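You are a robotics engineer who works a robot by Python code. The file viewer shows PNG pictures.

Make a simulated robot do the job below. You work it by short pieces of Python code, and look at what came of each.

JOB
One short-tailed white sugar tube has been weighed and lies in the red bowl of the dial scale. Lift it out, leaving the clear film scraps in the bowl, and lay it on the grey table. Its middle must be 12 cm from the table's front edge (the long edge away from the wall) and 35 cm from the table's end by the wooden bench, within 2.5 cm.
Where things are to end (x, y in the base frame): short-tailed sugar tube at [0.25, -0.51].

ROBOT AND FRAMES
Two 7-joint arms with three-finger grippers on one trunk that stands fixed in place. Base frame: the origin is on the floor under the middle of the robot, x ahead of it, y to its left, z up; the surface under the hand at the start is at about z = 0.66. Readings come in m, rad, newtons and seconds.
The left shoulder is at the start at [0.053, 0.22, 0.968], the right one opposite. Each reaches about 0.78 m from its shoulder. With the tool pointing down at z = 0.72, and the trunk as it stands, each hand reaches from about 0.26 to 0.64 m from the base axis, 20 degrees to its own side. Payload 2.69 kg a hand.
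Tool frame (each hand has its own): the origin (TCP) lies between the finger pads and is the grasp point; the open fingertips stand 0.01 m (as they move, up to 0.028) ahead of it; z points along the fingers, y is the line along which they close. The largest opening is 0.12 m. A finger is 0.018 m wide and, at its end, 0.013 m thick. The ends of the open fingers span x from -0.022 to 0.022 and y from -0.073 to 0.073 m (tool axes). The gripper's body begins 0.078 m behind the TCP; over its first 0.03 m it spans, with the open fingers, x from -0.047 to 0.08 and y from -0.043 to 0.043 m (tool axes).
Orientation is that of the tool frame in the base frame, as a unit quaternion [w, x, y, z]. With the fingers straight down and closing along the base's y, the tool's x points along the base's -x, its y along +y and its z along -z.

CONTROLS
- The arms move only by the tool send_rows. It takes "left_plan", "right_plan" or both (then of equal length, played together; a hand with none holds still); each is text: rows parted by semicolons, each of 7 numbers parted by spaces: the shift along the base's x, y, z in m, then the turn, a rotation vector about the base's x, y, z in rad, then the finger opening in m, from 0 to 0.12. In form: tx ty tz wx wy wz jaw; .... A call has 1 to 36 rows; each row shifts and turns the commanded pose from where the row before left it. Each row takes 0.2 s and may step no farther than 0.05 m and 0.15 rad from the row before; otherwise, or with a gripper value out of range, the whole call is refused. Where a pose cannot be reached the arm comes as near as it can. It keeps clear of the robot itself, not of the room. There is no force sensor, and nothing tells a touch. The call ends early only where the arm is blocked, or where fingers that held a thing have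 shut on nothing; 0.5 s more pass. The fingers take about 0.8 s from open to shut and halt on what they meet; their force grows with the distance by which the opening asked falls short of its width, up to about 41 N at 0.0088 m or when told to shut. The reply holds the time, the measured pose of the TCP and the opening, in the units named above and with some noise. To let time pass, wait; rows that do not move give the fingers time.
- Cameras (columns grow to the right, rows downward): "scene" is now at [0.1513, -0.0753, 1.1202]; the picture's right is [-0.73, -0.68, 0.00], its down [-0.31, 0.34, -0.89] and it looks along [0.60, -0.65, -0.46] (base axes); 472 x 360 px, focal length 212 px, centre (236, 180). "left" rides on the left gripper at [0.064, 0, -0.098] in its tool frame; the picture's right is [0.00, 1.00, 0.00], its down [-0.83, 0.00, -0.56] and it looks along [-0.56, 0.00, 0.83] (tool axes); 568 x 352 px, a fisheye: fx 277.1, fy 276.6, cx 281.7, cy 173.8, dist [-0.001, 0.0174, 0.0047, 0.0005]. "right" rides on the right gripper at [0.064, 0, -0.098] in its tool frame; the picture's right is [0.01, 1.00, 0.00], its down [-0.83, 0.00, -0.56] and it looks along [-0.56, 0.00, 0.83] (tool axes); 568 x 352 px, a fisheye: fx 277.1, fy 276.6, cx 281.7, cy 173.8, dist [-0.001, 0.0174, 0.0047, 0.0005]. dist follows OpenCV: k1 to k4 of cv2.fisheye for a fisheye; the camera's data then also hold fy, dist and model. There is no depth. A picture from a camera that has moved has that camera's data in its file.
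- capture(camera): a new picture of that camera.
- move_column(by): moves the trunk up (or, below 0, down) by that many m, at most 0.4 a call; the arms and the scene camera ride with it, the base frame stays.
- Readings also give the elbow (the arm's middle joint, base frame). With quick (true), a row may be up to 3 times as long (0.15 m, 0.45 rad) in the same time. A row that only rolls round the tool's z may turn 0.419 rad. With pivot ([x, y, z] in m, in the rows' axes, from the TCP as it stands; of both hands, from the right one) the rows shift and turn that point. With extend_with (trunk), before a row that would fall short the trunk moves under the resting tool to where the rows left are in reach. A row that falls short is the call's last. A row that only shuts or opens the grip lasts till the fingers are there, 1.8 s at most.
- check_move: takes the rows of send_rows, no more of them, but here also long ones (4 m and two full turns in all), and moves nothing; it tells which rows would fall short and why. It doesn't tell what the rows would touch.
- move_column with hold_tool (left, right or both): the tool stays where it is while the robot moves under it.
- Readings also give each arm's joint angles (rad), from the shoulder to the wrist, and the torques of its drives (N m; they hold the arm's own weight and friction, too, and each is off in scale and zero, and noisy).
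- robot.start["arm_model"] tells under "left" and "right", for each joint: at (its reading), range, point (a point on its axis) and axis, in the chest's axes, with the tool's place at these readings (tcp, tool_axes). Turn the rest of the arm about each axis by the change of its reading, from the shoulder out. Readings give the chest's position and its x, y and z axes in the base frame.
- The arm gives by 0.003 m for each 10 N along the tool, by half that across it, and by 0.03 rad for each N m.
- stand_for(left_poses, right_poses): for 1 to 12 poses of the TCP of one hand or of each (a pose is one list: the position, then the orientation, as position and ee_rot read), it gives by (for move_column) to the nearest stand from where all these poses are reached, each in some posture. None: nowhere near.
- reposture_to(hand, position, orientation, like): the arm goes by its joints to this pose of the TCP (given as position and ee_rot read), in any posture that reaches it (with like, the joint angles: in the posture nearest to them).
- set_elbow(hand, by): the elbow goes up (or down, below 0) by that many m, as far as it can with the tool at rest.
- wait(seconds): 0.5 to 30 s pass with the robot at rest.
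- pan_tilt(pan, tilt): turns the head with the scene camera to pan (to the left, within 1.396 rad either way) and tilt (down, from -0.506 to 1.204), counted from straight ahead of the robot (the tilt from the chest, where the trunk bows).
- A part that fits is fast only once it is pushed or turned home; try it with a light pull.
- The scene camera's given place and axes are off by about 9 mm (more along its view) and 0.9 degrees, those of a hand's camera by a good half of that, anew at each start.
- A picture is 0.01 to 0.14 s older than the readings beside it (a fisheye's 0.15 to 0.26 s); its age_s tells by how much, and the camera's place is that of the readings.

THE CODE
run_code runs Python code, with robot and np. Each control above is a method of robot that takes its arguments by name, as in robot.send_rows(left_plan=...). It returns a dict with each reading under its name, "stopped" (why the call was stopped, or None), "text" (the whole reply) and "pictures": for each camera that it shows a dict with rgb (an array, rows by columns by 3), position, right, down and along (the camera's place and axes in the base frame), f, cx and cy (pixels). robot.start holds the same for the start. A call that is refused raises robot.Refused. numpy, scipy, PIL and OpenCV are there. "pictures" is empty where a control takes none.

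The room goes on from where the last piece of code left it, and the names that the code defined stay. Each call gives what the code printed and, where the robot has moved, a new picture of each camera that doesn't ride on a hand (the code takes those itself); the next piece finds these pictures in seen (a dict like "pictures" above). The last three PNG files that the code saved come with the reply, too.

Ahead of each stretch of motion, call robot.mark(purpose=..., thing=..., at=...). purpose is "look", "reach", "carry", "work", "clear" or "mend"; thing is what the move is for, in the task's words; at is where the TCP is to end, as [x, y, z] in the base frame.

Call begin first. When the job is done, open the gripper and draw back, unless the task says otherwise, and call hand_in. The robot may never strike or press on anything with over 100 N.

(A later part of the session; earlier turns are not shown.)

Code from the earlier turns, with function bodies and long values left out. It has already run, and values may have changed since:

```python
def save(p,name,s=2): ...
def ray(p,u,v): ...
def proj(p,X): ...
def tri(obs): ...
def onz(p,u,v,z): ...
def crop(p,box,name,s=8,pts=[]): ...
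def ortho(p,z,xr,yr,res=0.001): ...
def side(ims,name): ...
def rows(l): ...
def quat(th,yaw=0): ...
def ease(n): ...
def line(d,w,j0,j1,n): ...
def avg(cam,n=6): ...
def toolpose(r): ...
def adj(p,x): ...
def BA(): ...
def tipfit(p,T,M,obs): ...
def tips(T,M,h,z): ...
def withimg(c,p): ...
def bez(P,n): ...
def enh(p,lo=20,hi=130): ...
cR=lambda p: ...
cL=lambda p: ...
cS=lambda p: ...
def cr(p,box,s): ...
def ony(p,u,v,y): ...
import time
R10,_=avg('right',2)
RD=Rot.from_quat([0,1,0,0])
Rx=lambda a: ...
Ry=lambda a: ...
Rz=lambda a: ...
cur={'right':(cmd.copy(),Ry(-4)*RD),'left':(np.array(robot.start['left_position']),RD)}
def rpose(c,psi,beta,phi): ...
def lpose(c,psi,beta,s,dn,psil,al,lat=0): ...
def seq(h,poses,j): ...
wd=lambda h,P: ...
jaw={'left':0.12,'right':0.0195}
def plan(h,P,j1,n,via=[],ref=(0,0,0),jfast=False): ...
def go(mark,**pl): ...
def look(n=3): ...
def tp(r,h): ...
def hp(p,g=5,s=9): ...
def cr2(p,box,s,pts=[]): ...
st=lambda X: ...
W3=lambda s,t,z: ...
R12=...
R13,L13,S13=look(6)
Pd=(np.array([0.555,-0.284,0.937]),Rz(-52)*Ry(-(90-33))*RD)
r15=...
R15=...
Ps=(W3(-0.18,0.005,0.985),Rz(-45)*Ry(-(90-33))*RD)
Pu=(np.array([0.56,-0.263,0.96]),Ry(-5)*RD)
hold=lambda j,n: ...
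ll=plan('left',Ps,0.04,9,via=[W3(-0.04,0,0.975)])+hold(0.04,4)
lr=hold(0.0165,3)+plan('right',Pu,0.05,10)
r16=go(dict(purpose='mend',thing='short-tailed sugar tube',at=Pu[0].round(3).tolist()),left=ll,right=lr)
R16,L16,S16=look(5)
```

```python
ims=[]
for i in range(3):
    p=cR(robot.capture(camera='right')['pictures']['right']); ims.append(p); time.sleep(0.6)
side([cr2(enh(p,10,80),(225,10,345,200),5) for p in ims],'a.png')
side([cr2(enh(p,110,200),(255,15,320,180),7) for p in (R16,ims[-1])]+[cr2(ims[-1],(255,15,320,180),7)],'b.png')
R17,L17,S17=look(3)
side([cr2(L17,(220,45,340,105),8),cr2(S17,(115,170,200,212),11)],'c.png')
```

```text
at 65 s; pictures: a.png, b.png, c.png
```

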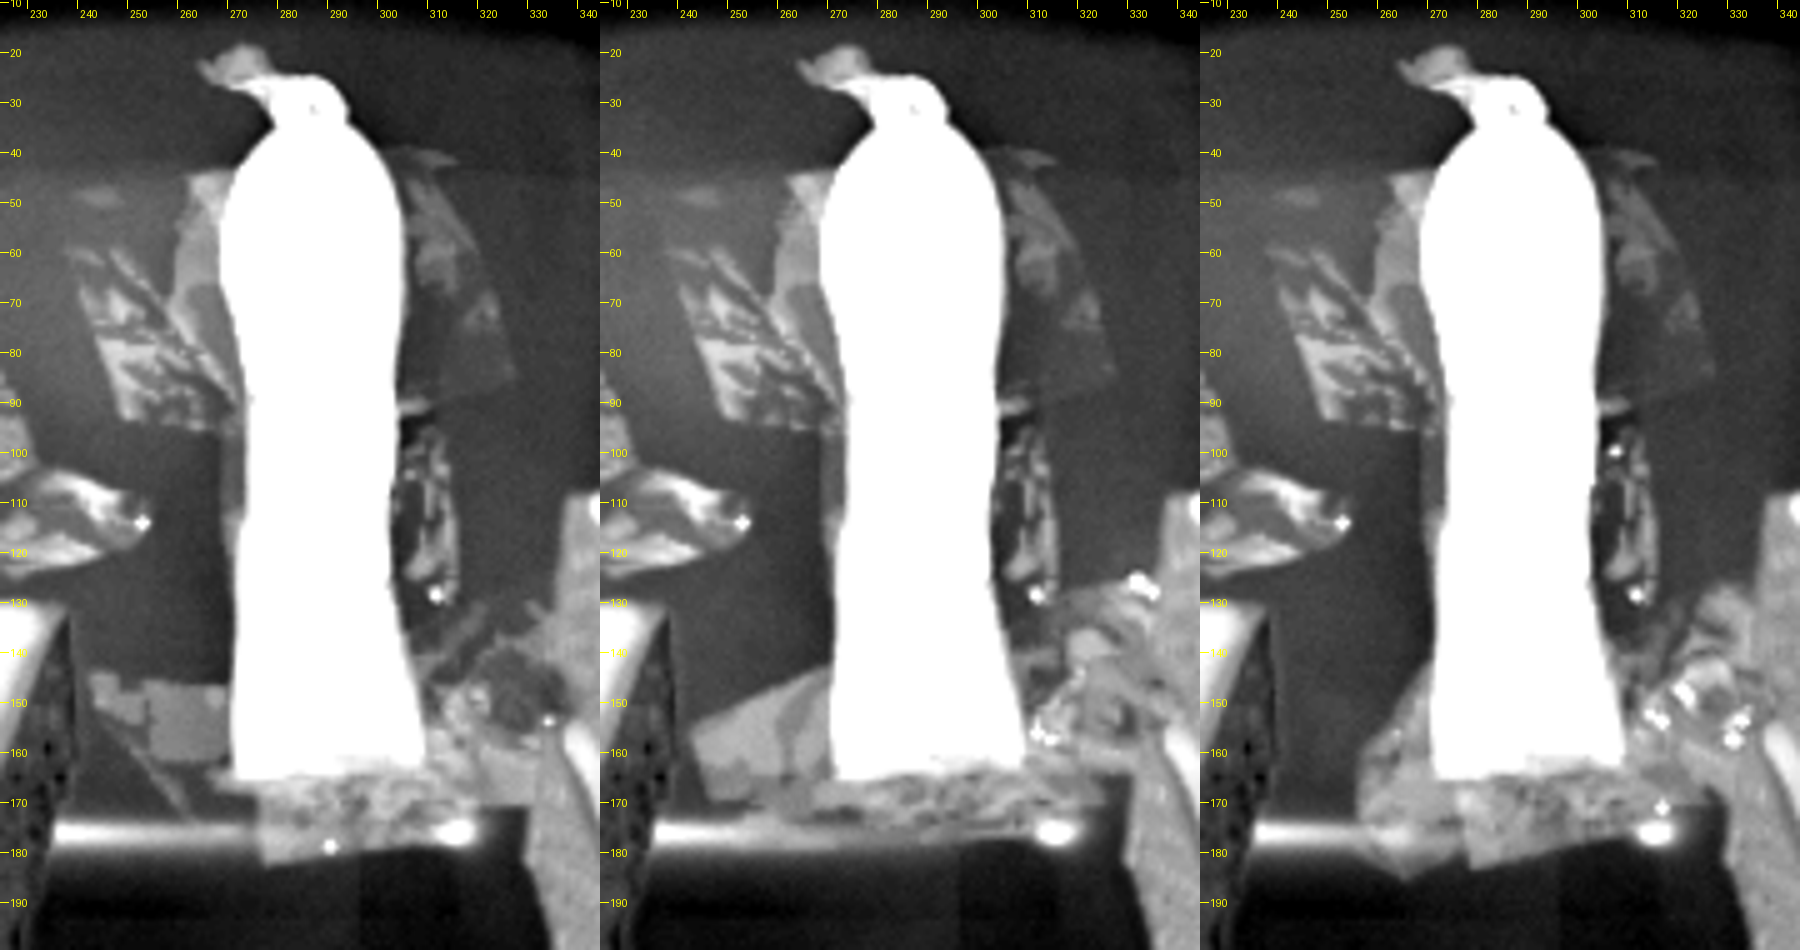

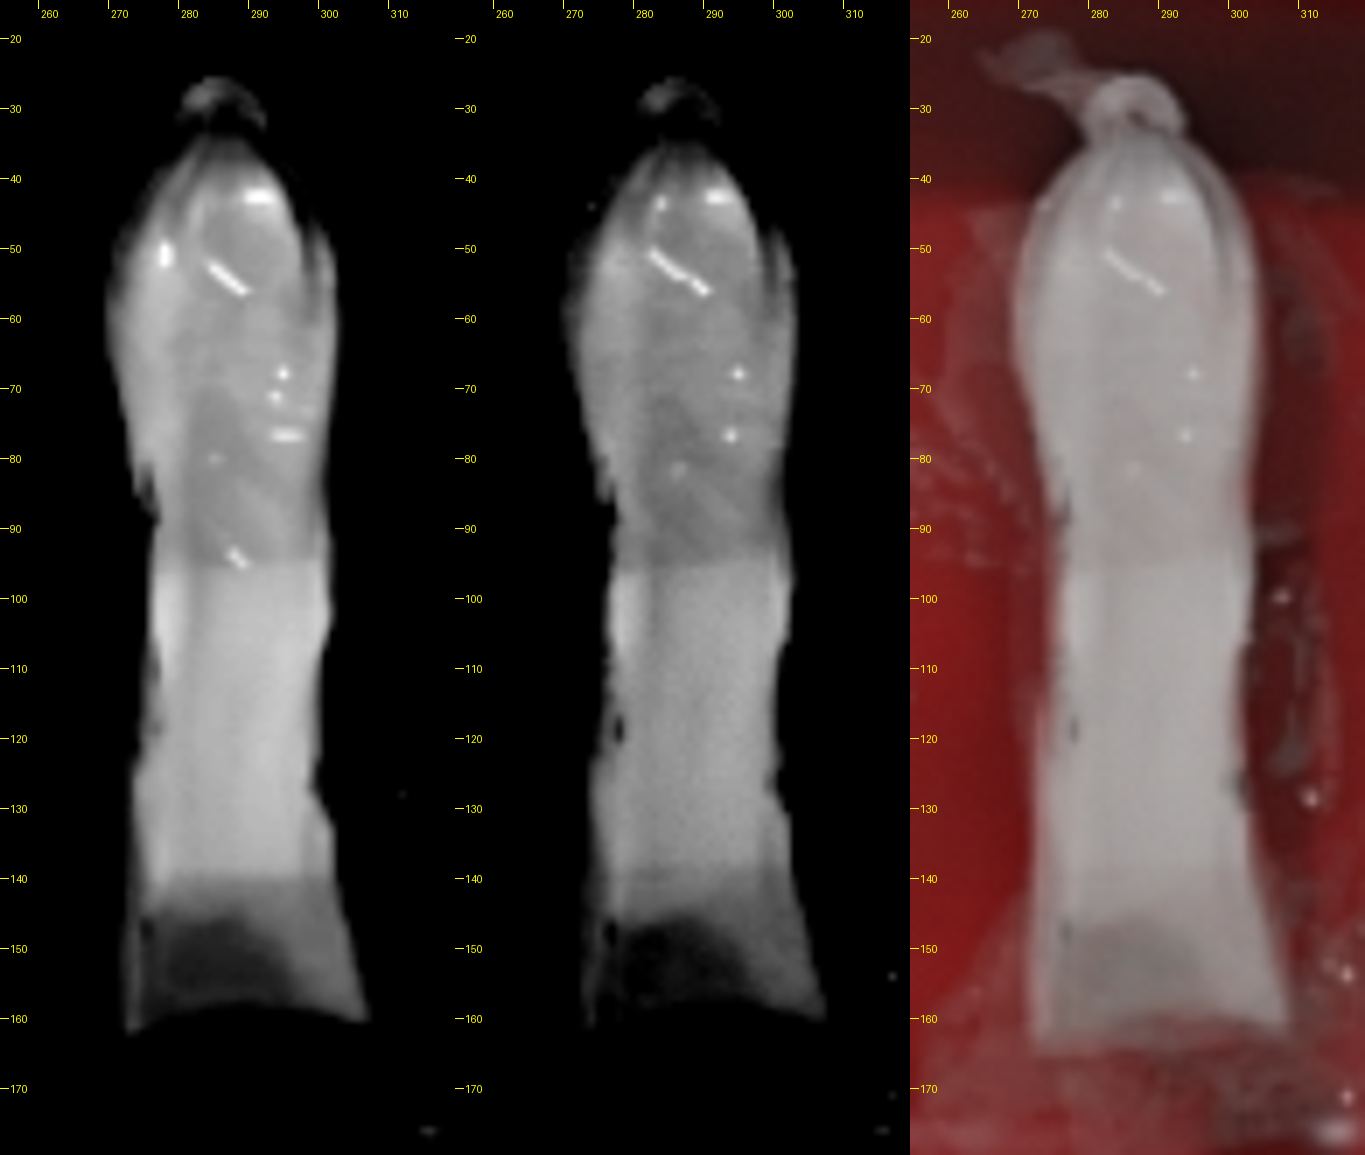

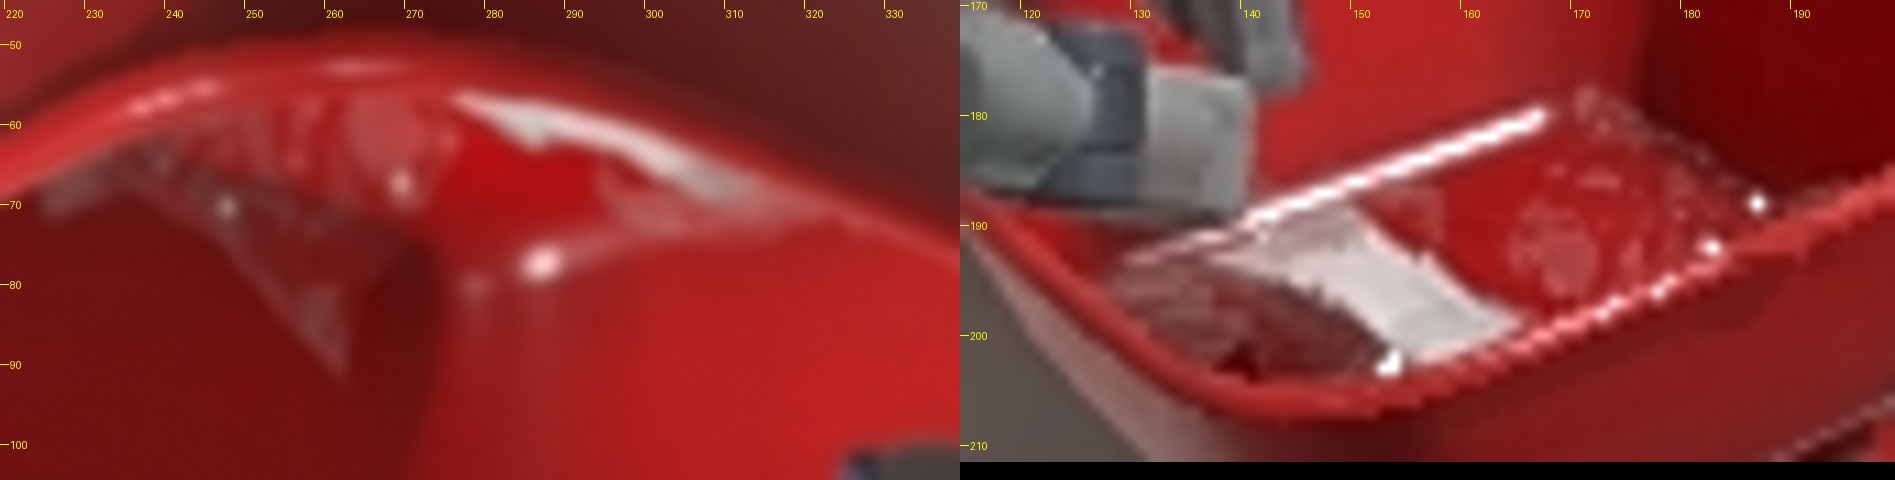

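```python
for v,u0,u1 in [(60,269.3,304.5),(100,274.5,303),(115,273.5,302),(130,272,302.5),(160,271.5,308.5)]:
    a,b=onz(R16,u0,v,0.859),onz(R16,u1,v,0.859); print((a+b)/2,b[1]-a[1])
Pg=(np.array([0.581,-0.2605,0.870]),Ry(-4)*RD)
r18=go(dict(purpose='mend',thing='short-tailed sugar tube',at=Pg[0].round(3).tolist()),right=plan('right',Pg,0.037,8,via=[[0.581,-0.2605,0.925]]))
if r18:
    R18,L18,S18=look(1); crop(R18,(140,0,430,260),'a.png',4); crop(S18,(100,140,225,260),'b.png',8)
```

```text
[ 0.53595 -0.26055  0.859  ] 0.02510000000000001
[ 0.56785 -0.2586   0.859  ] 0.021800000000000014
[ 0.58075 -0.2591   0.859  ] 0.022399999999999975
[ 0.59435 -0.25925  0.859  ] 0.0247
[ 0.62435 -0.25625  0.859  ] 0.03229999999999997
every row is in reach
left [ 0.4483 -0.1492  0.985 ] [0.4487, -0.149, 0.9852] [0.44, 0.338, 0.811, -0.183] 0.0402 [2.588, 0.204, 1.504, 1.852, -1.939, -0.897, 1.185]
right [ 0.581  -0.2605  0.87  ] [0.5821, -0.2592, 0.8698] [0.036, 0.0, 0.999, -0.002] 0.0375 [2.588, -0.232, -0.759, 0.908, 0.771, -1.391, -0.403]
stopped None 69.0 [0.0348, 0.0003, 0.9757]
at 69 s; pictures: scene, a.png, b.png
```

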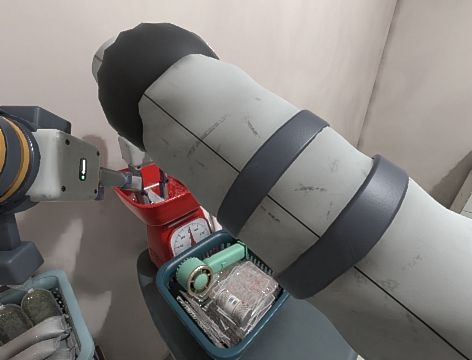

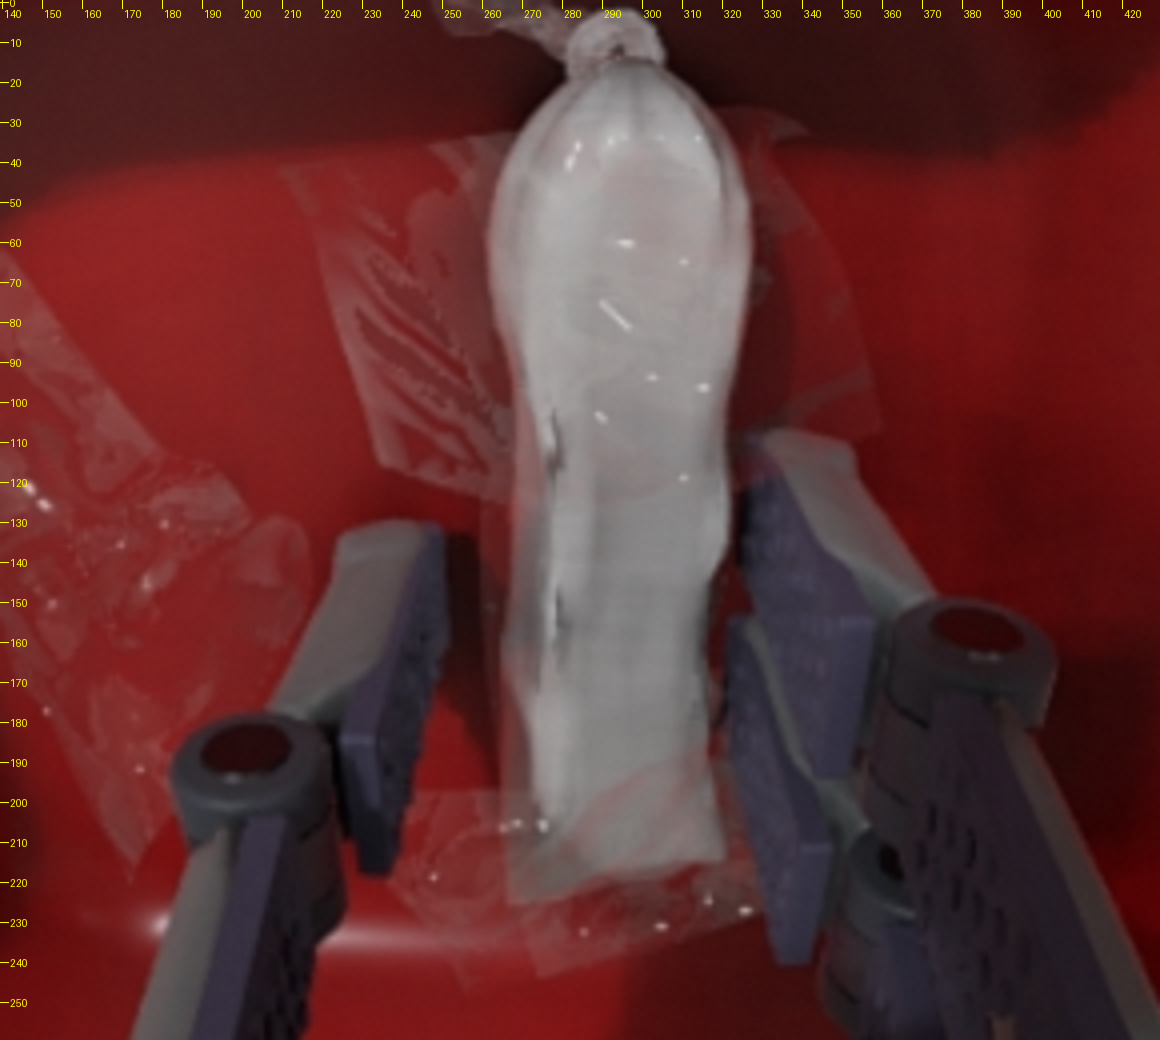

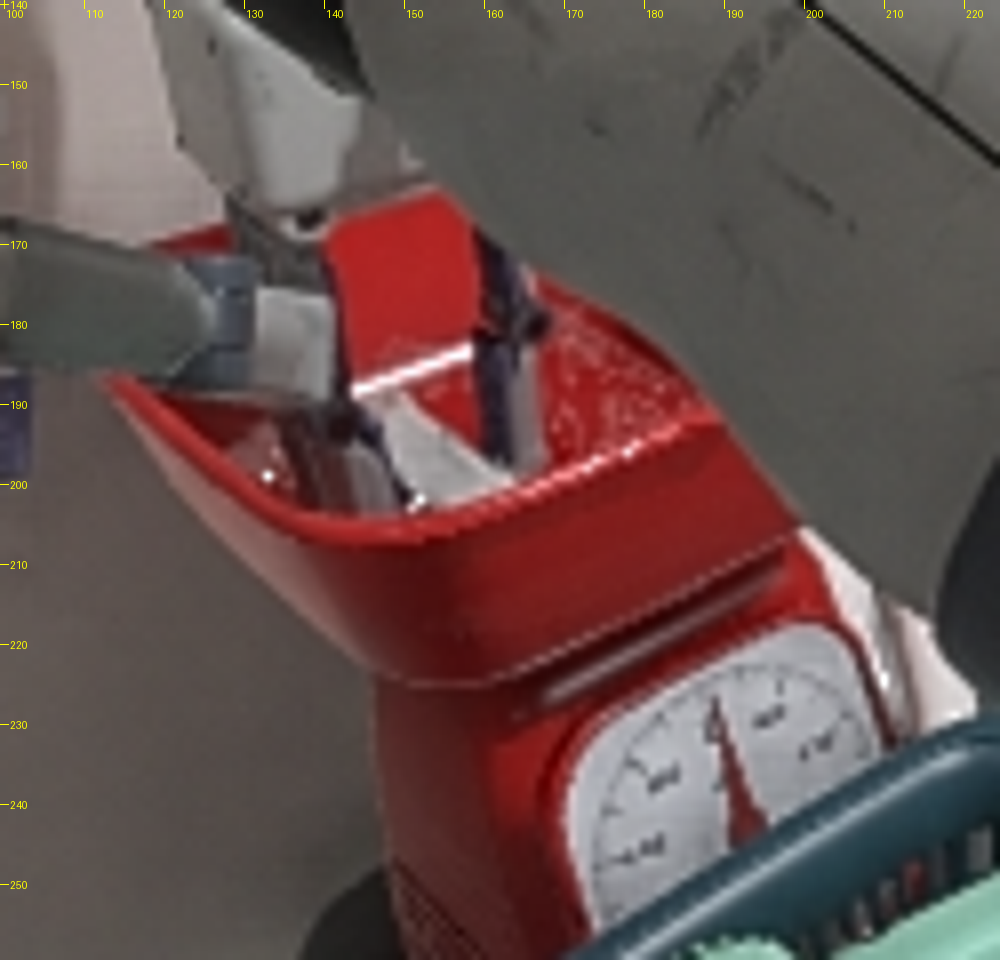

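```python
l=[[0,0.003,0,0,0,0,0.035],[0,0,0,0,0,0,0.015]]
X=bez([cur['right'][0]+[0,0.003,0],[0.581,-0.2575,0.91],[0.575,-0.27,0.935]],6)
l+=[list(d)+[0,0,0,0.015] for d in np.diff(X,axis=0)]
r19=go(dict(purpose='mend',thing='short-tailed sugar tube',at=[0.575,-0.27,0.935]),right=l)
if r19:
    R19,L19,S19=look(1); crop(R19,(140,0,430,260),'a.png',4); crop(S19,(100,140,225,230),'b.png',8); crop(L19,(190,30,400,160),'c.png',6)
```

```text
every row is in reach
left [ 0.4483 -0.1492  0.985 ] [0.4488, -0.1489, 0.9852] [0.441, 0.338, 0.811, -0.182] 0.0402 [2.59, 0.206, 1.506, 1.852, -1.937, -0.899, 1.183]
right [ 0.575 -0.27   0.935] [0.5749, -0.2694, 0.9345] [0.037, -0.001, 0.999, -0.002] 0.0139 [2.644, -0.178, -0.82, 0.757, 0.761, -1.569, -0.375]
stopped None 73.4 [0.0349, 0.0003, 0.9752]
at 73 s; pictures: scene, a.png, b.png, c.png
```

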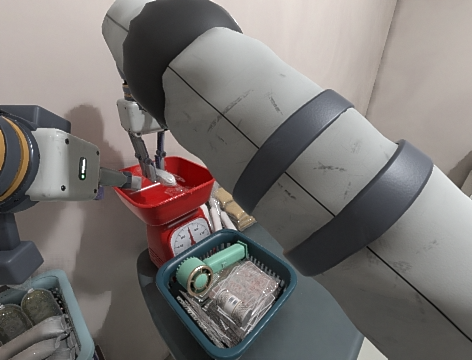

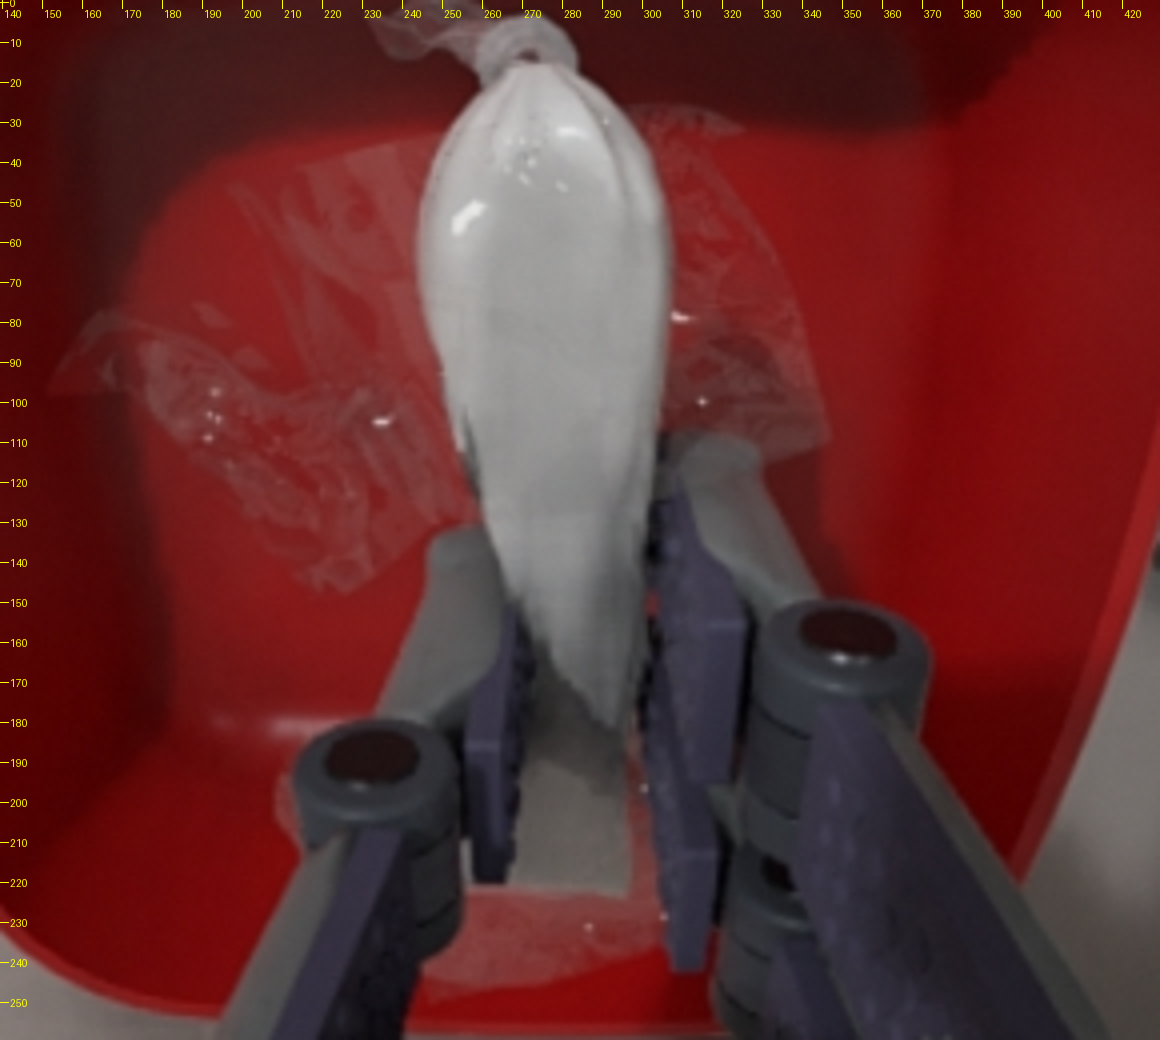

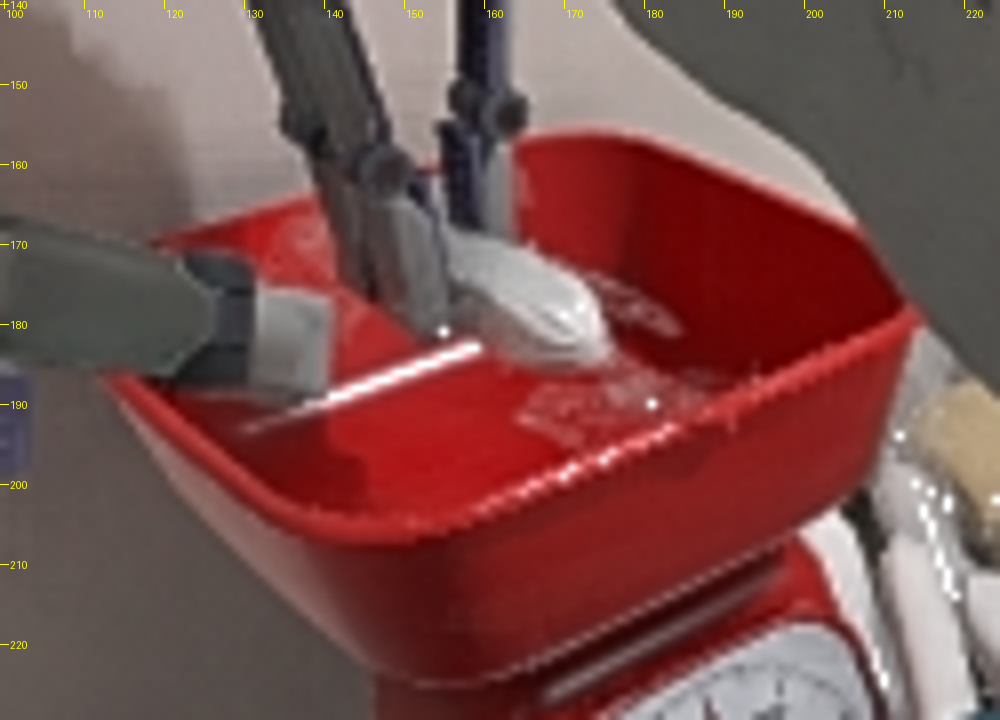

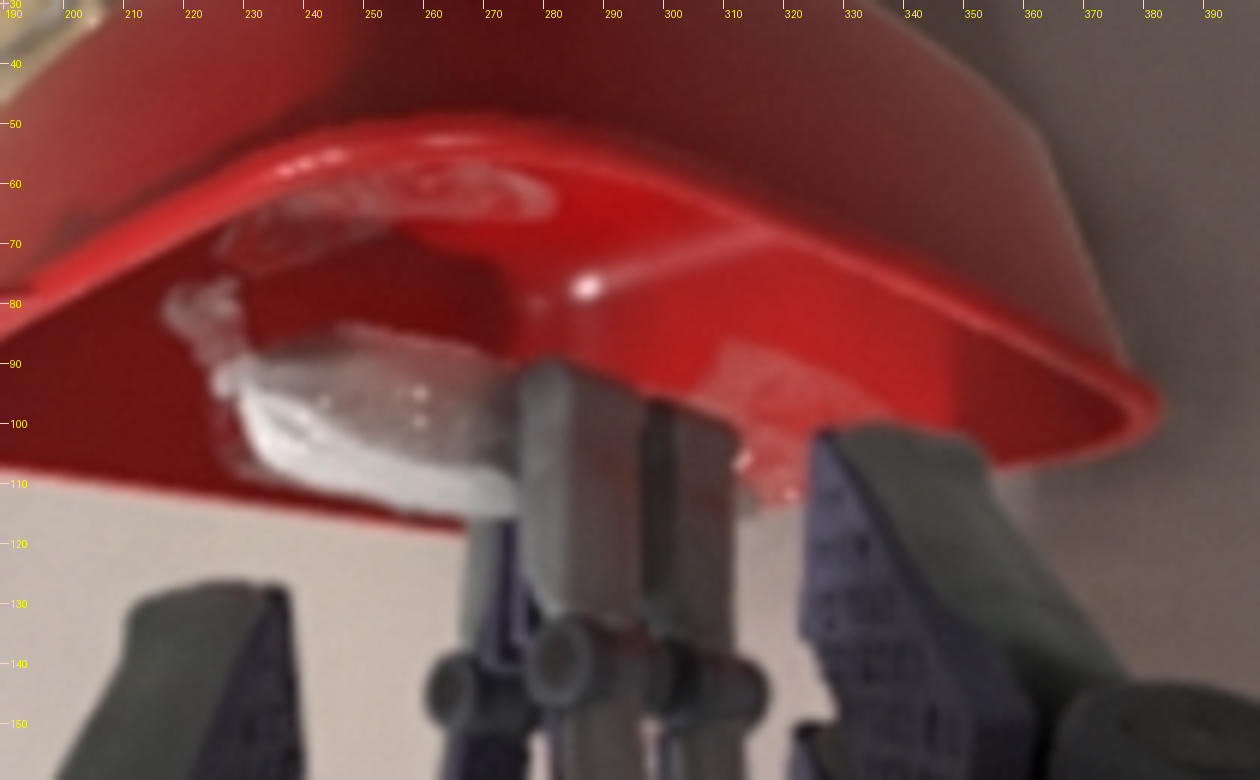

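```python
R20,L20,S20=look(3)
crop(enh(R20,10,80),(140,0,430,260),'a.png',4)
side([ortho(enh(p,10,80),0.84,(0.48,0.68),(-0.39,-0.19),0.00033) for p in (R12,R13,R15)],'b.png')
side([cr2(enh(S20,5,130),(105,150,220,215),8),cr2(enh(L20,5,130),(200,45,370,130),6)],'c.png')
```

```text
at 76 s; pictures: a.png, b.png, c.png
```

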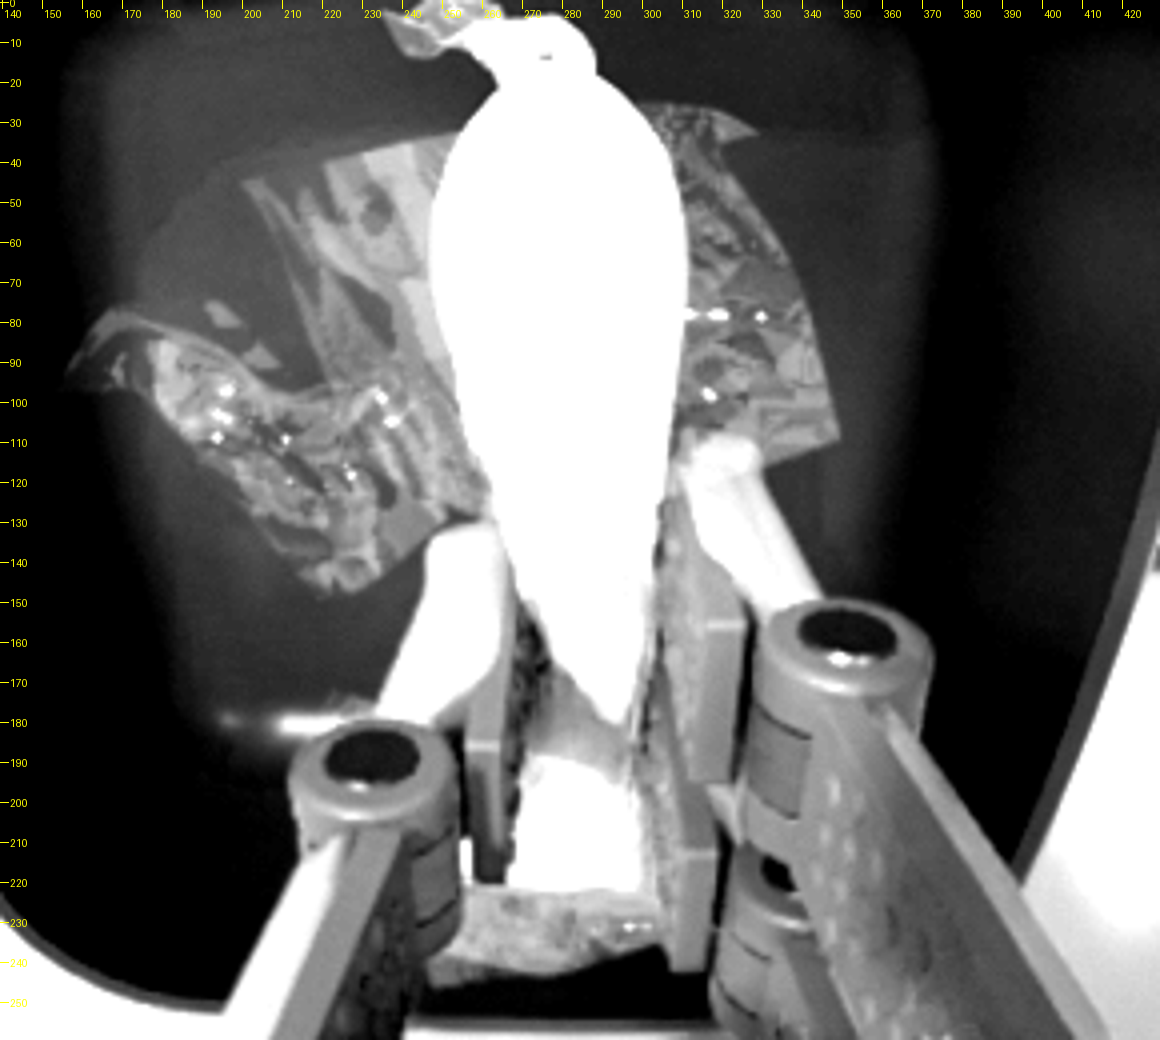

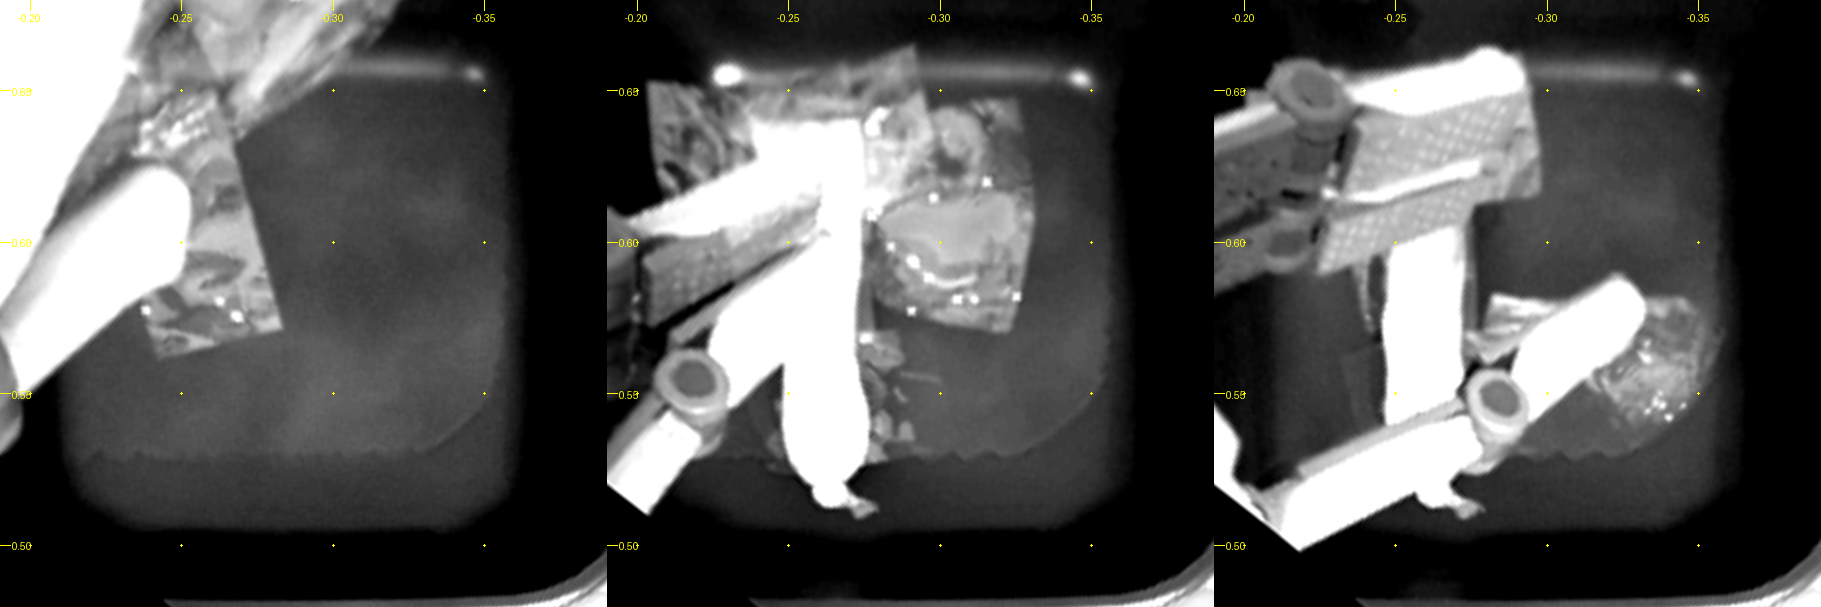

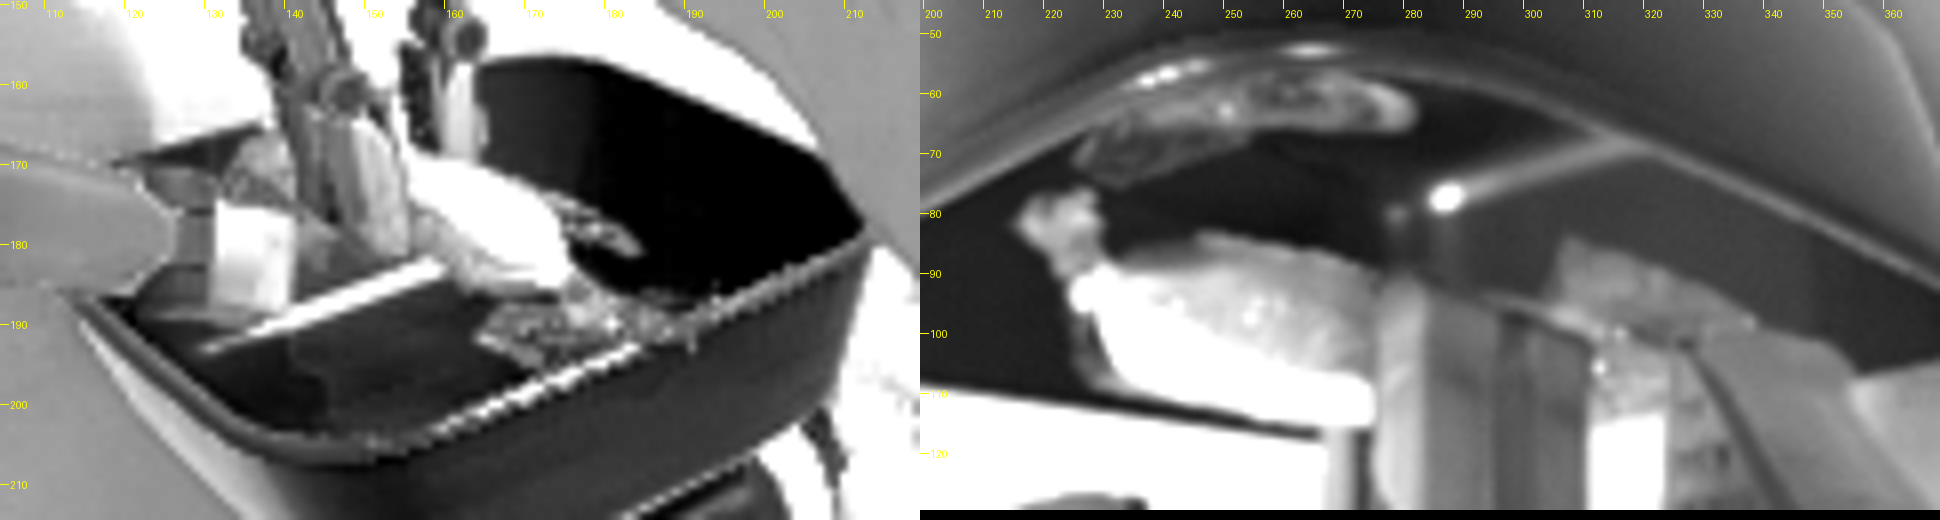

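```python
def LR(ps,a,roll): return Rz(ps)*Ry(a)*Rx(roll)*Ry(-90)*RD
Q=LR(-55,18,90); print(Q.as_matrix().round(2))
Rr=Rx(8)*Ry(-4)*Rz(-145)*RD
cc=np.array([0.56,-0.308,0.945])
Pr=(cc-Rr.apply([0,0,0.018]),Rr)
f1=Rz(-55).apply([1,0,0]); f2=Rz(-55).apply([0,1,0])
Pc=(cc+0.042*f2-0.04*f1+[0,0,0.015],Q); Pp=(Pc[0]-0.06*f1+[0,0,0.012],Q)
Pa=(cc-0.055*f2-0.03*f1+[0,0,0.015],Q)
print(Pr[0],Pp[0],Pc[0],Pa[0],wd('right',Pr))
print(robot.check_move(right_plan=rows(seq('right',[Pr]*5,[.015]*5)),left_plan=rows(seq('left',[Pp,Pc,(Pc[0]+0.02*f1+[0,0,0.04],Q),Pp,Pa],[.04,.03,0,.03,.03])))['text'])
```

```text
[[ 0.82  0.18  0.55]
 [ 0.57 -0.25 -0.78]
 [-0.    0.95 -0.31]]
[ 0.55874438 -0.31049901  0.9627814 ] [ 0.53704674 -0.20199459  0.972     ] [ 0.57146133 -0.25114371  0.96      ] [ 0.49773934 -0.31497214  0.96      ] 0.5479042212084095
every row is in reach
at 78 s; pictures: scene
```

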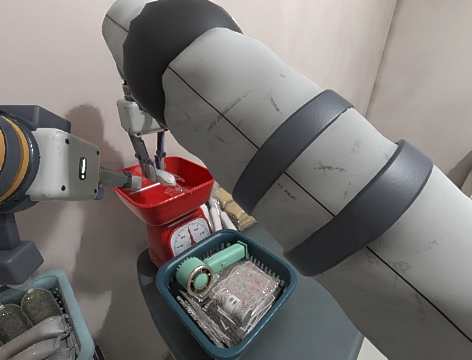

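```python
def ease(n):
    if n<12: t=np.linspace(0,1,n+1); return (1-np.cos(np.pi*t))/2
    v=np.minimum(np.minimum(np.arange(n)+.6,n-np.arange(n)-.4),3.5); return np.r_[0,np.cumsum(v)]/v.sum()
lr=plan('right',Pr,0.015,21,ref=(0,0,0.018))+hold(0.015,1); ll=hold(0.04,6)+plan('left',Pp,0.035,16)
r21=go(dict(purpose='mend',thing='clear film scraps clinging to the tube',at=Pc[0].round(3).tolist()),right=lr,left=ll)
if r21:
    R21,L21,S21=look(1); save(R21,'a.png',2); save(L21,'b.png',2); crop(S21,(90,100,240,230),'c.png',7)
```

```text
every row is in reach
left [ 0.537 -0.202  0.972] [0.5382, -0.2002, 0.9719] [0.559, 0.773, 0.243, 0.178] 0.0343 [2.597, 0.049, 1.121, 1.51, -2.501, -0.258, 0.052]
right [ 0.5587 -0.3105  0.9628] [0.5587, -0.3105, 0.9631] [-0.058, 0.951, 0.298, 0.052] 0.0136 [2.616, -0.042, -1.023, 0.641, 0.991, -1.765, 2.056]
stopped None 84.7 [0.0348, 0.0003, 0.9752]
at 85 s; pictures: scene, a.png, b.png, c.png
```

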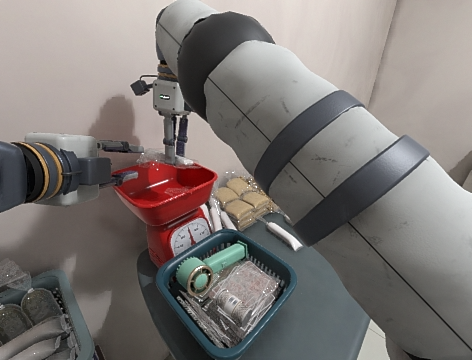

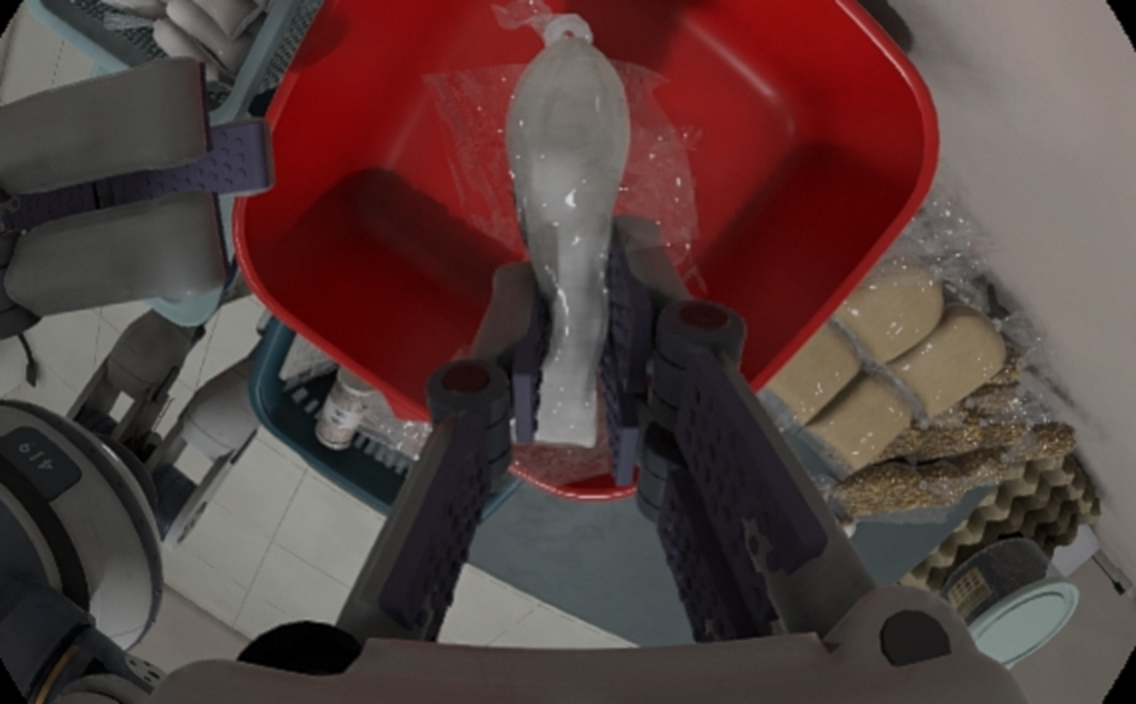

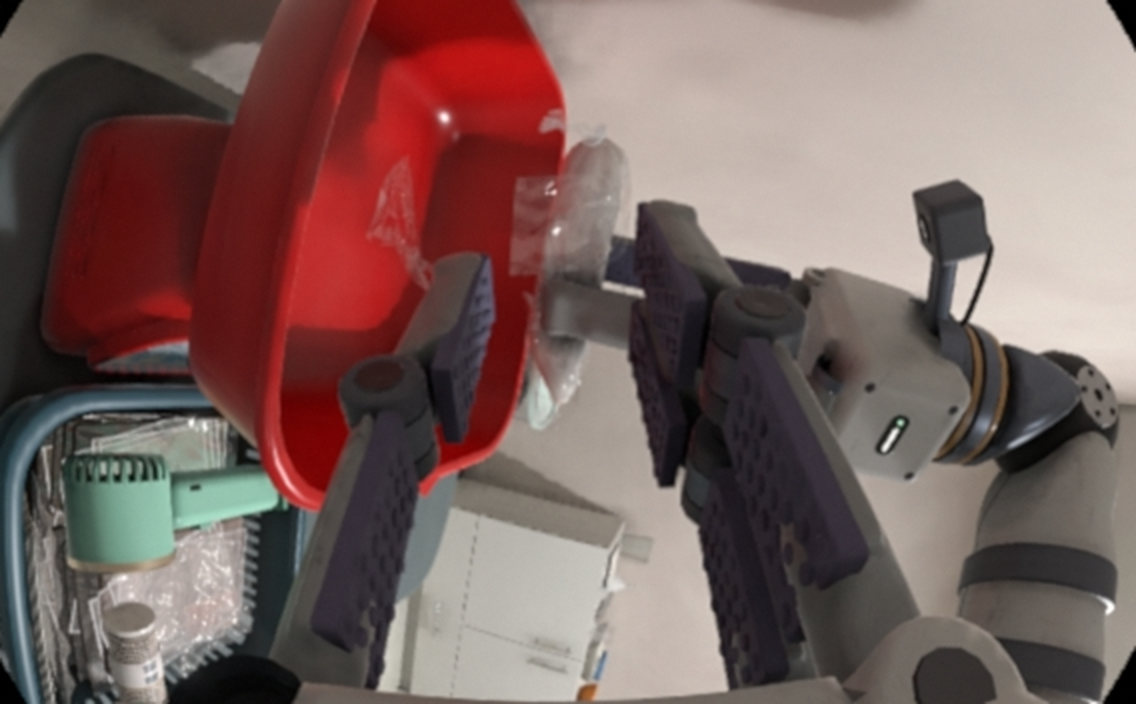

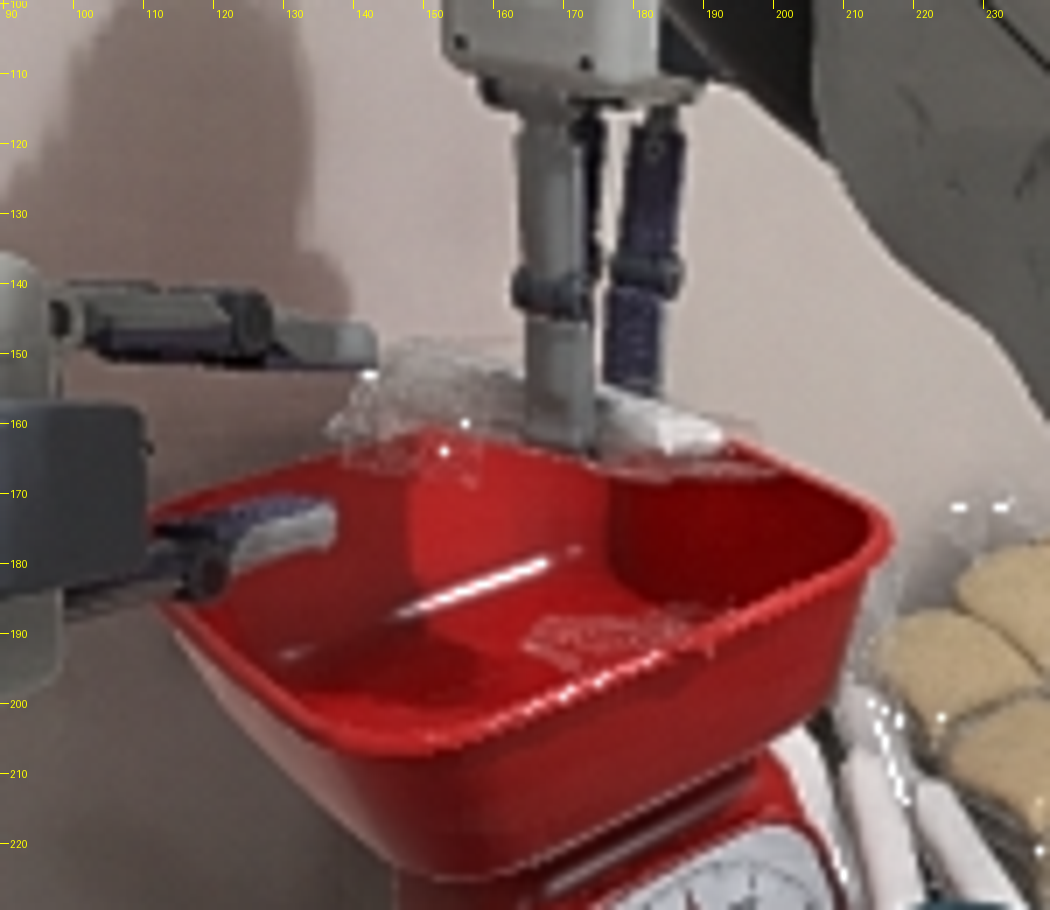

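```python
R21,L21,S21=look(2)
crop(L21,(230,45,335,225),'a.png',6); crop(enh(R21,10,140),(190,0,380,255),'b.png',4)
st=lambda X: np.array([(X-cc)@f1,(X-cc)@f2,X[2]]).round(4)
for nm,o in dict(c1=[(R21,211,38),(L21,258,89),(S21,138.5,166)],c2=[(R21,236,117),(L21,255,137),(S21,158,169)],knot=[(R21,284,14),(L21,296,66)],seam=[(R21,268,221),(S21,184,164)]).items():
    X,e=tri(o); print(nm,st(X),e)
TR,MR=tp(r21,'right'); TL,ML=tp(r21,'left')
print('single',[st(TR+MR@[x,-0.02,z]) for x in (.009,-.009) for z in (0.026,-0.025)])
print('double',[st(TR+MR@[x,0.007,z]) for x in (.022,-.022) for z in (0.026,-0.025)])
print('left',st(TL))
for u,v in [(254,68),(315,68),(260,105),(308,105)]: print(st(onz(R21,u,v,0.953)))
```

```text
c1 [-0.0392  0.0576  0.9413] [array([-3.8, -4. ]), array([-4.6, -0.5]), array([ 1.6, -1.2])]
c2 [-0.0299  0.0184  0.934 ] [array([-4.3, -8.8]), array([-3.2,  1.2]), array([ 2.3, -1.6])]
knot [-0.0012  0.0646  0.9576] [array([ 0.4, -1.6]), array([-0.2,  0.9])]
seam [-0.0137 -0.0362  0.9438] [array([ -6.6, -12.7]), array([ 3.1, -2.1])]
single [array([-0.0206,  0.0099,  0.9402]), array([-0.0166,  0.003 ,  0.9906]), array([-0.0208, -0.008 ,  0.9378]), array([-0.0167, -0.0148,  0.9882])]
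double [array([0.0064, 0.0228, 0.9398]), array([0.0104, 0.016 , 0.9902]), array([ 0.006 , -0.0208,  0.9339]), array([ 0.0101, -0.0276,  0.9843])]
left [-0.1008  0.044   0.9719]
[-0.0143  0.0408  0.953 ]
[0.0118 0.0413 0.953 ]
[-0.0119  0.0242  0.953 ]
[0.0094 0.0247 0.953 ]
at 87 s; pictures: a.png, b.png
```

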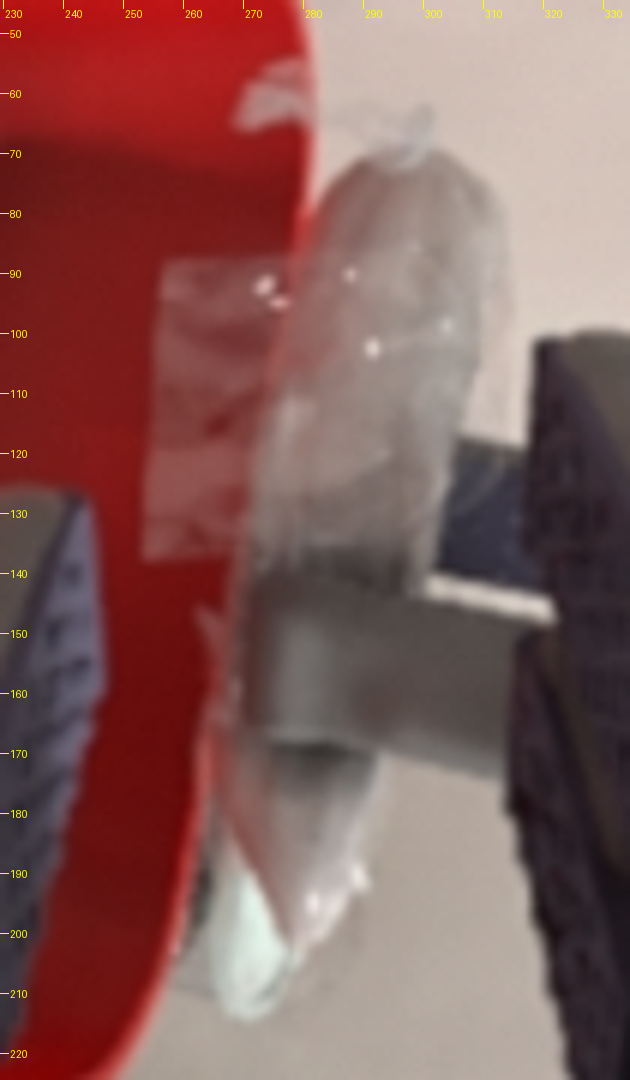

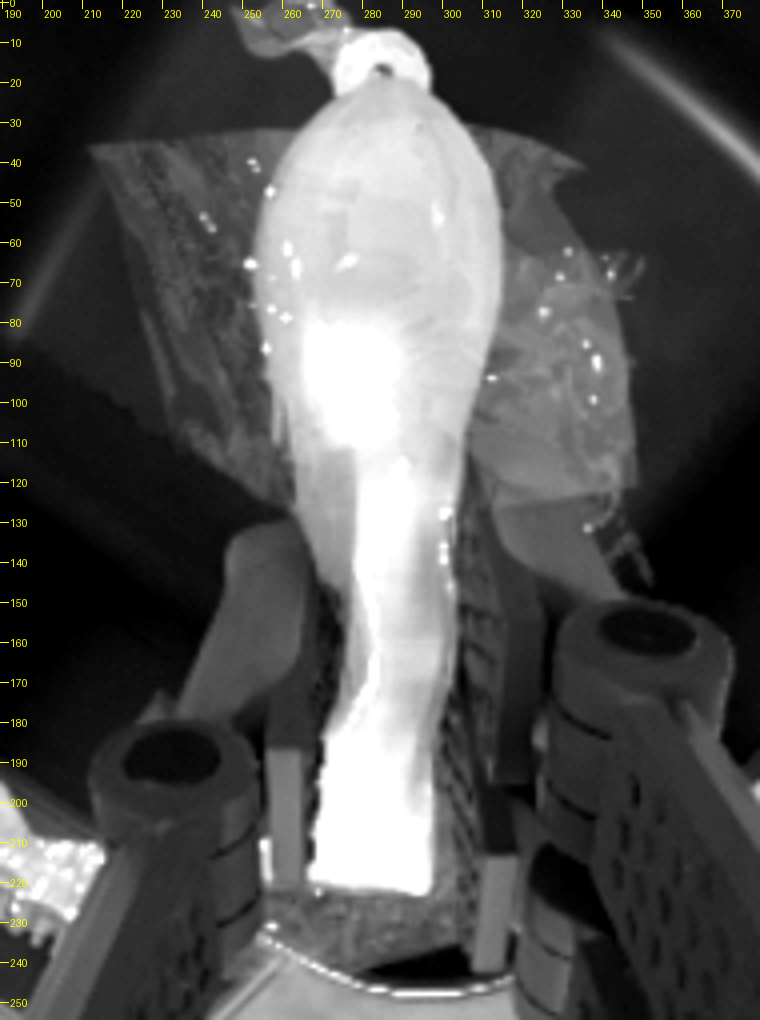

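```python
F3=lambda a,b,z: np.array([*(cc+a*f1+b*f2)[:2],z])
def multi(h,steps):
    sv=(cur[h],jaw[h]); l=[]
    for P,j,n in steps:
        l+= [[0,0,0,0,0,0,j]] if P is None else plan(h,P,j,n)
        if P is not None: cur[h]=P
        jaw[h]=j
    cur[h],jaw[h]=sv; return l
Q=LR(-55,12,95)
low=lambda a,b,z,j,Q=Q: (F3(a,b,z)-Q.apply([0,-j/2,0.026]),Q)
steps=[(low(-0.020,0.042,0.925,0.048),0.048,6),(low(-0.026,0.042,0.956,0.025),0.025,3),(low(-0.016,0.042,0.960,0.015),0.015,2),(None,0,1)]
print([s[0][0].round(3) for s in steps[:3]],(steps[0][0][0]+Q.apply([0,-0.043,-0.078])).round(3),(steps[0][0][0]+Q.apply([0,-0.045,-0.025])).round(3))
```

```text
[array([ 0.569, -0.252,  0.954]), array([ 0.565, -0.245,  0.974]), array([ 0.571, -0.252,  0.973])] [ 0.524 -0.18   0.928] [ 0.553 -0.222  0.915]
at 87 s; pictures: none, as the robot has not moved
```

```python
H=0.012
steps=[(low(-0.020,0.042,0.925+H,0.048),0.048,7),(low(-0.026,0.042,0.956+H,0.025),0.025,3),(low(-0.016,0.042,0.960+H,0.015),0.015,2),(None,0,1)]
ll=multi('left',steps); Pr=(cur['right'][0]+[0,0,H],cur['right'][1]); lr=plan('right',Pr,0.015,3)+hold(0.015,len(ll)-3)
r22=go(dict(purpose='mend',thing='clear film scrap on the knot end of the tube',at=steps[2][0][0].round(3).tolist()),right=lr,left=ll)
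if r22:
    R22,L22,S22=look(1); save(R22,'a.png',2); save(L22,'b.png',2); crop(S22,(90,100,240,230),'c.png',7)
```

```text
every row is in reach
left [ 0.571  -0.2516  0.9847] [0.5698, -0.2502, 0.9854] [0.591, 0.751, 0.202, 0.215] 0.0011 [2.433, -0.108, 1.213, 1.19, -2.527, -0.209, -0.134]
right [ 0.5587 -0.3105  0.9748] [0.5581, -0.3099, 0.974] [-0.058, 0.951, 0.299, 0.052] 0.0136 [2.613, -0.012, -1.019, 0.569, 0.986, -1.799, 2.089]
stopped None 92.7 [0.0349, 0.0003, 0.9783]
at 93 s; pictures: scene, a.png, b.png, c.png
```

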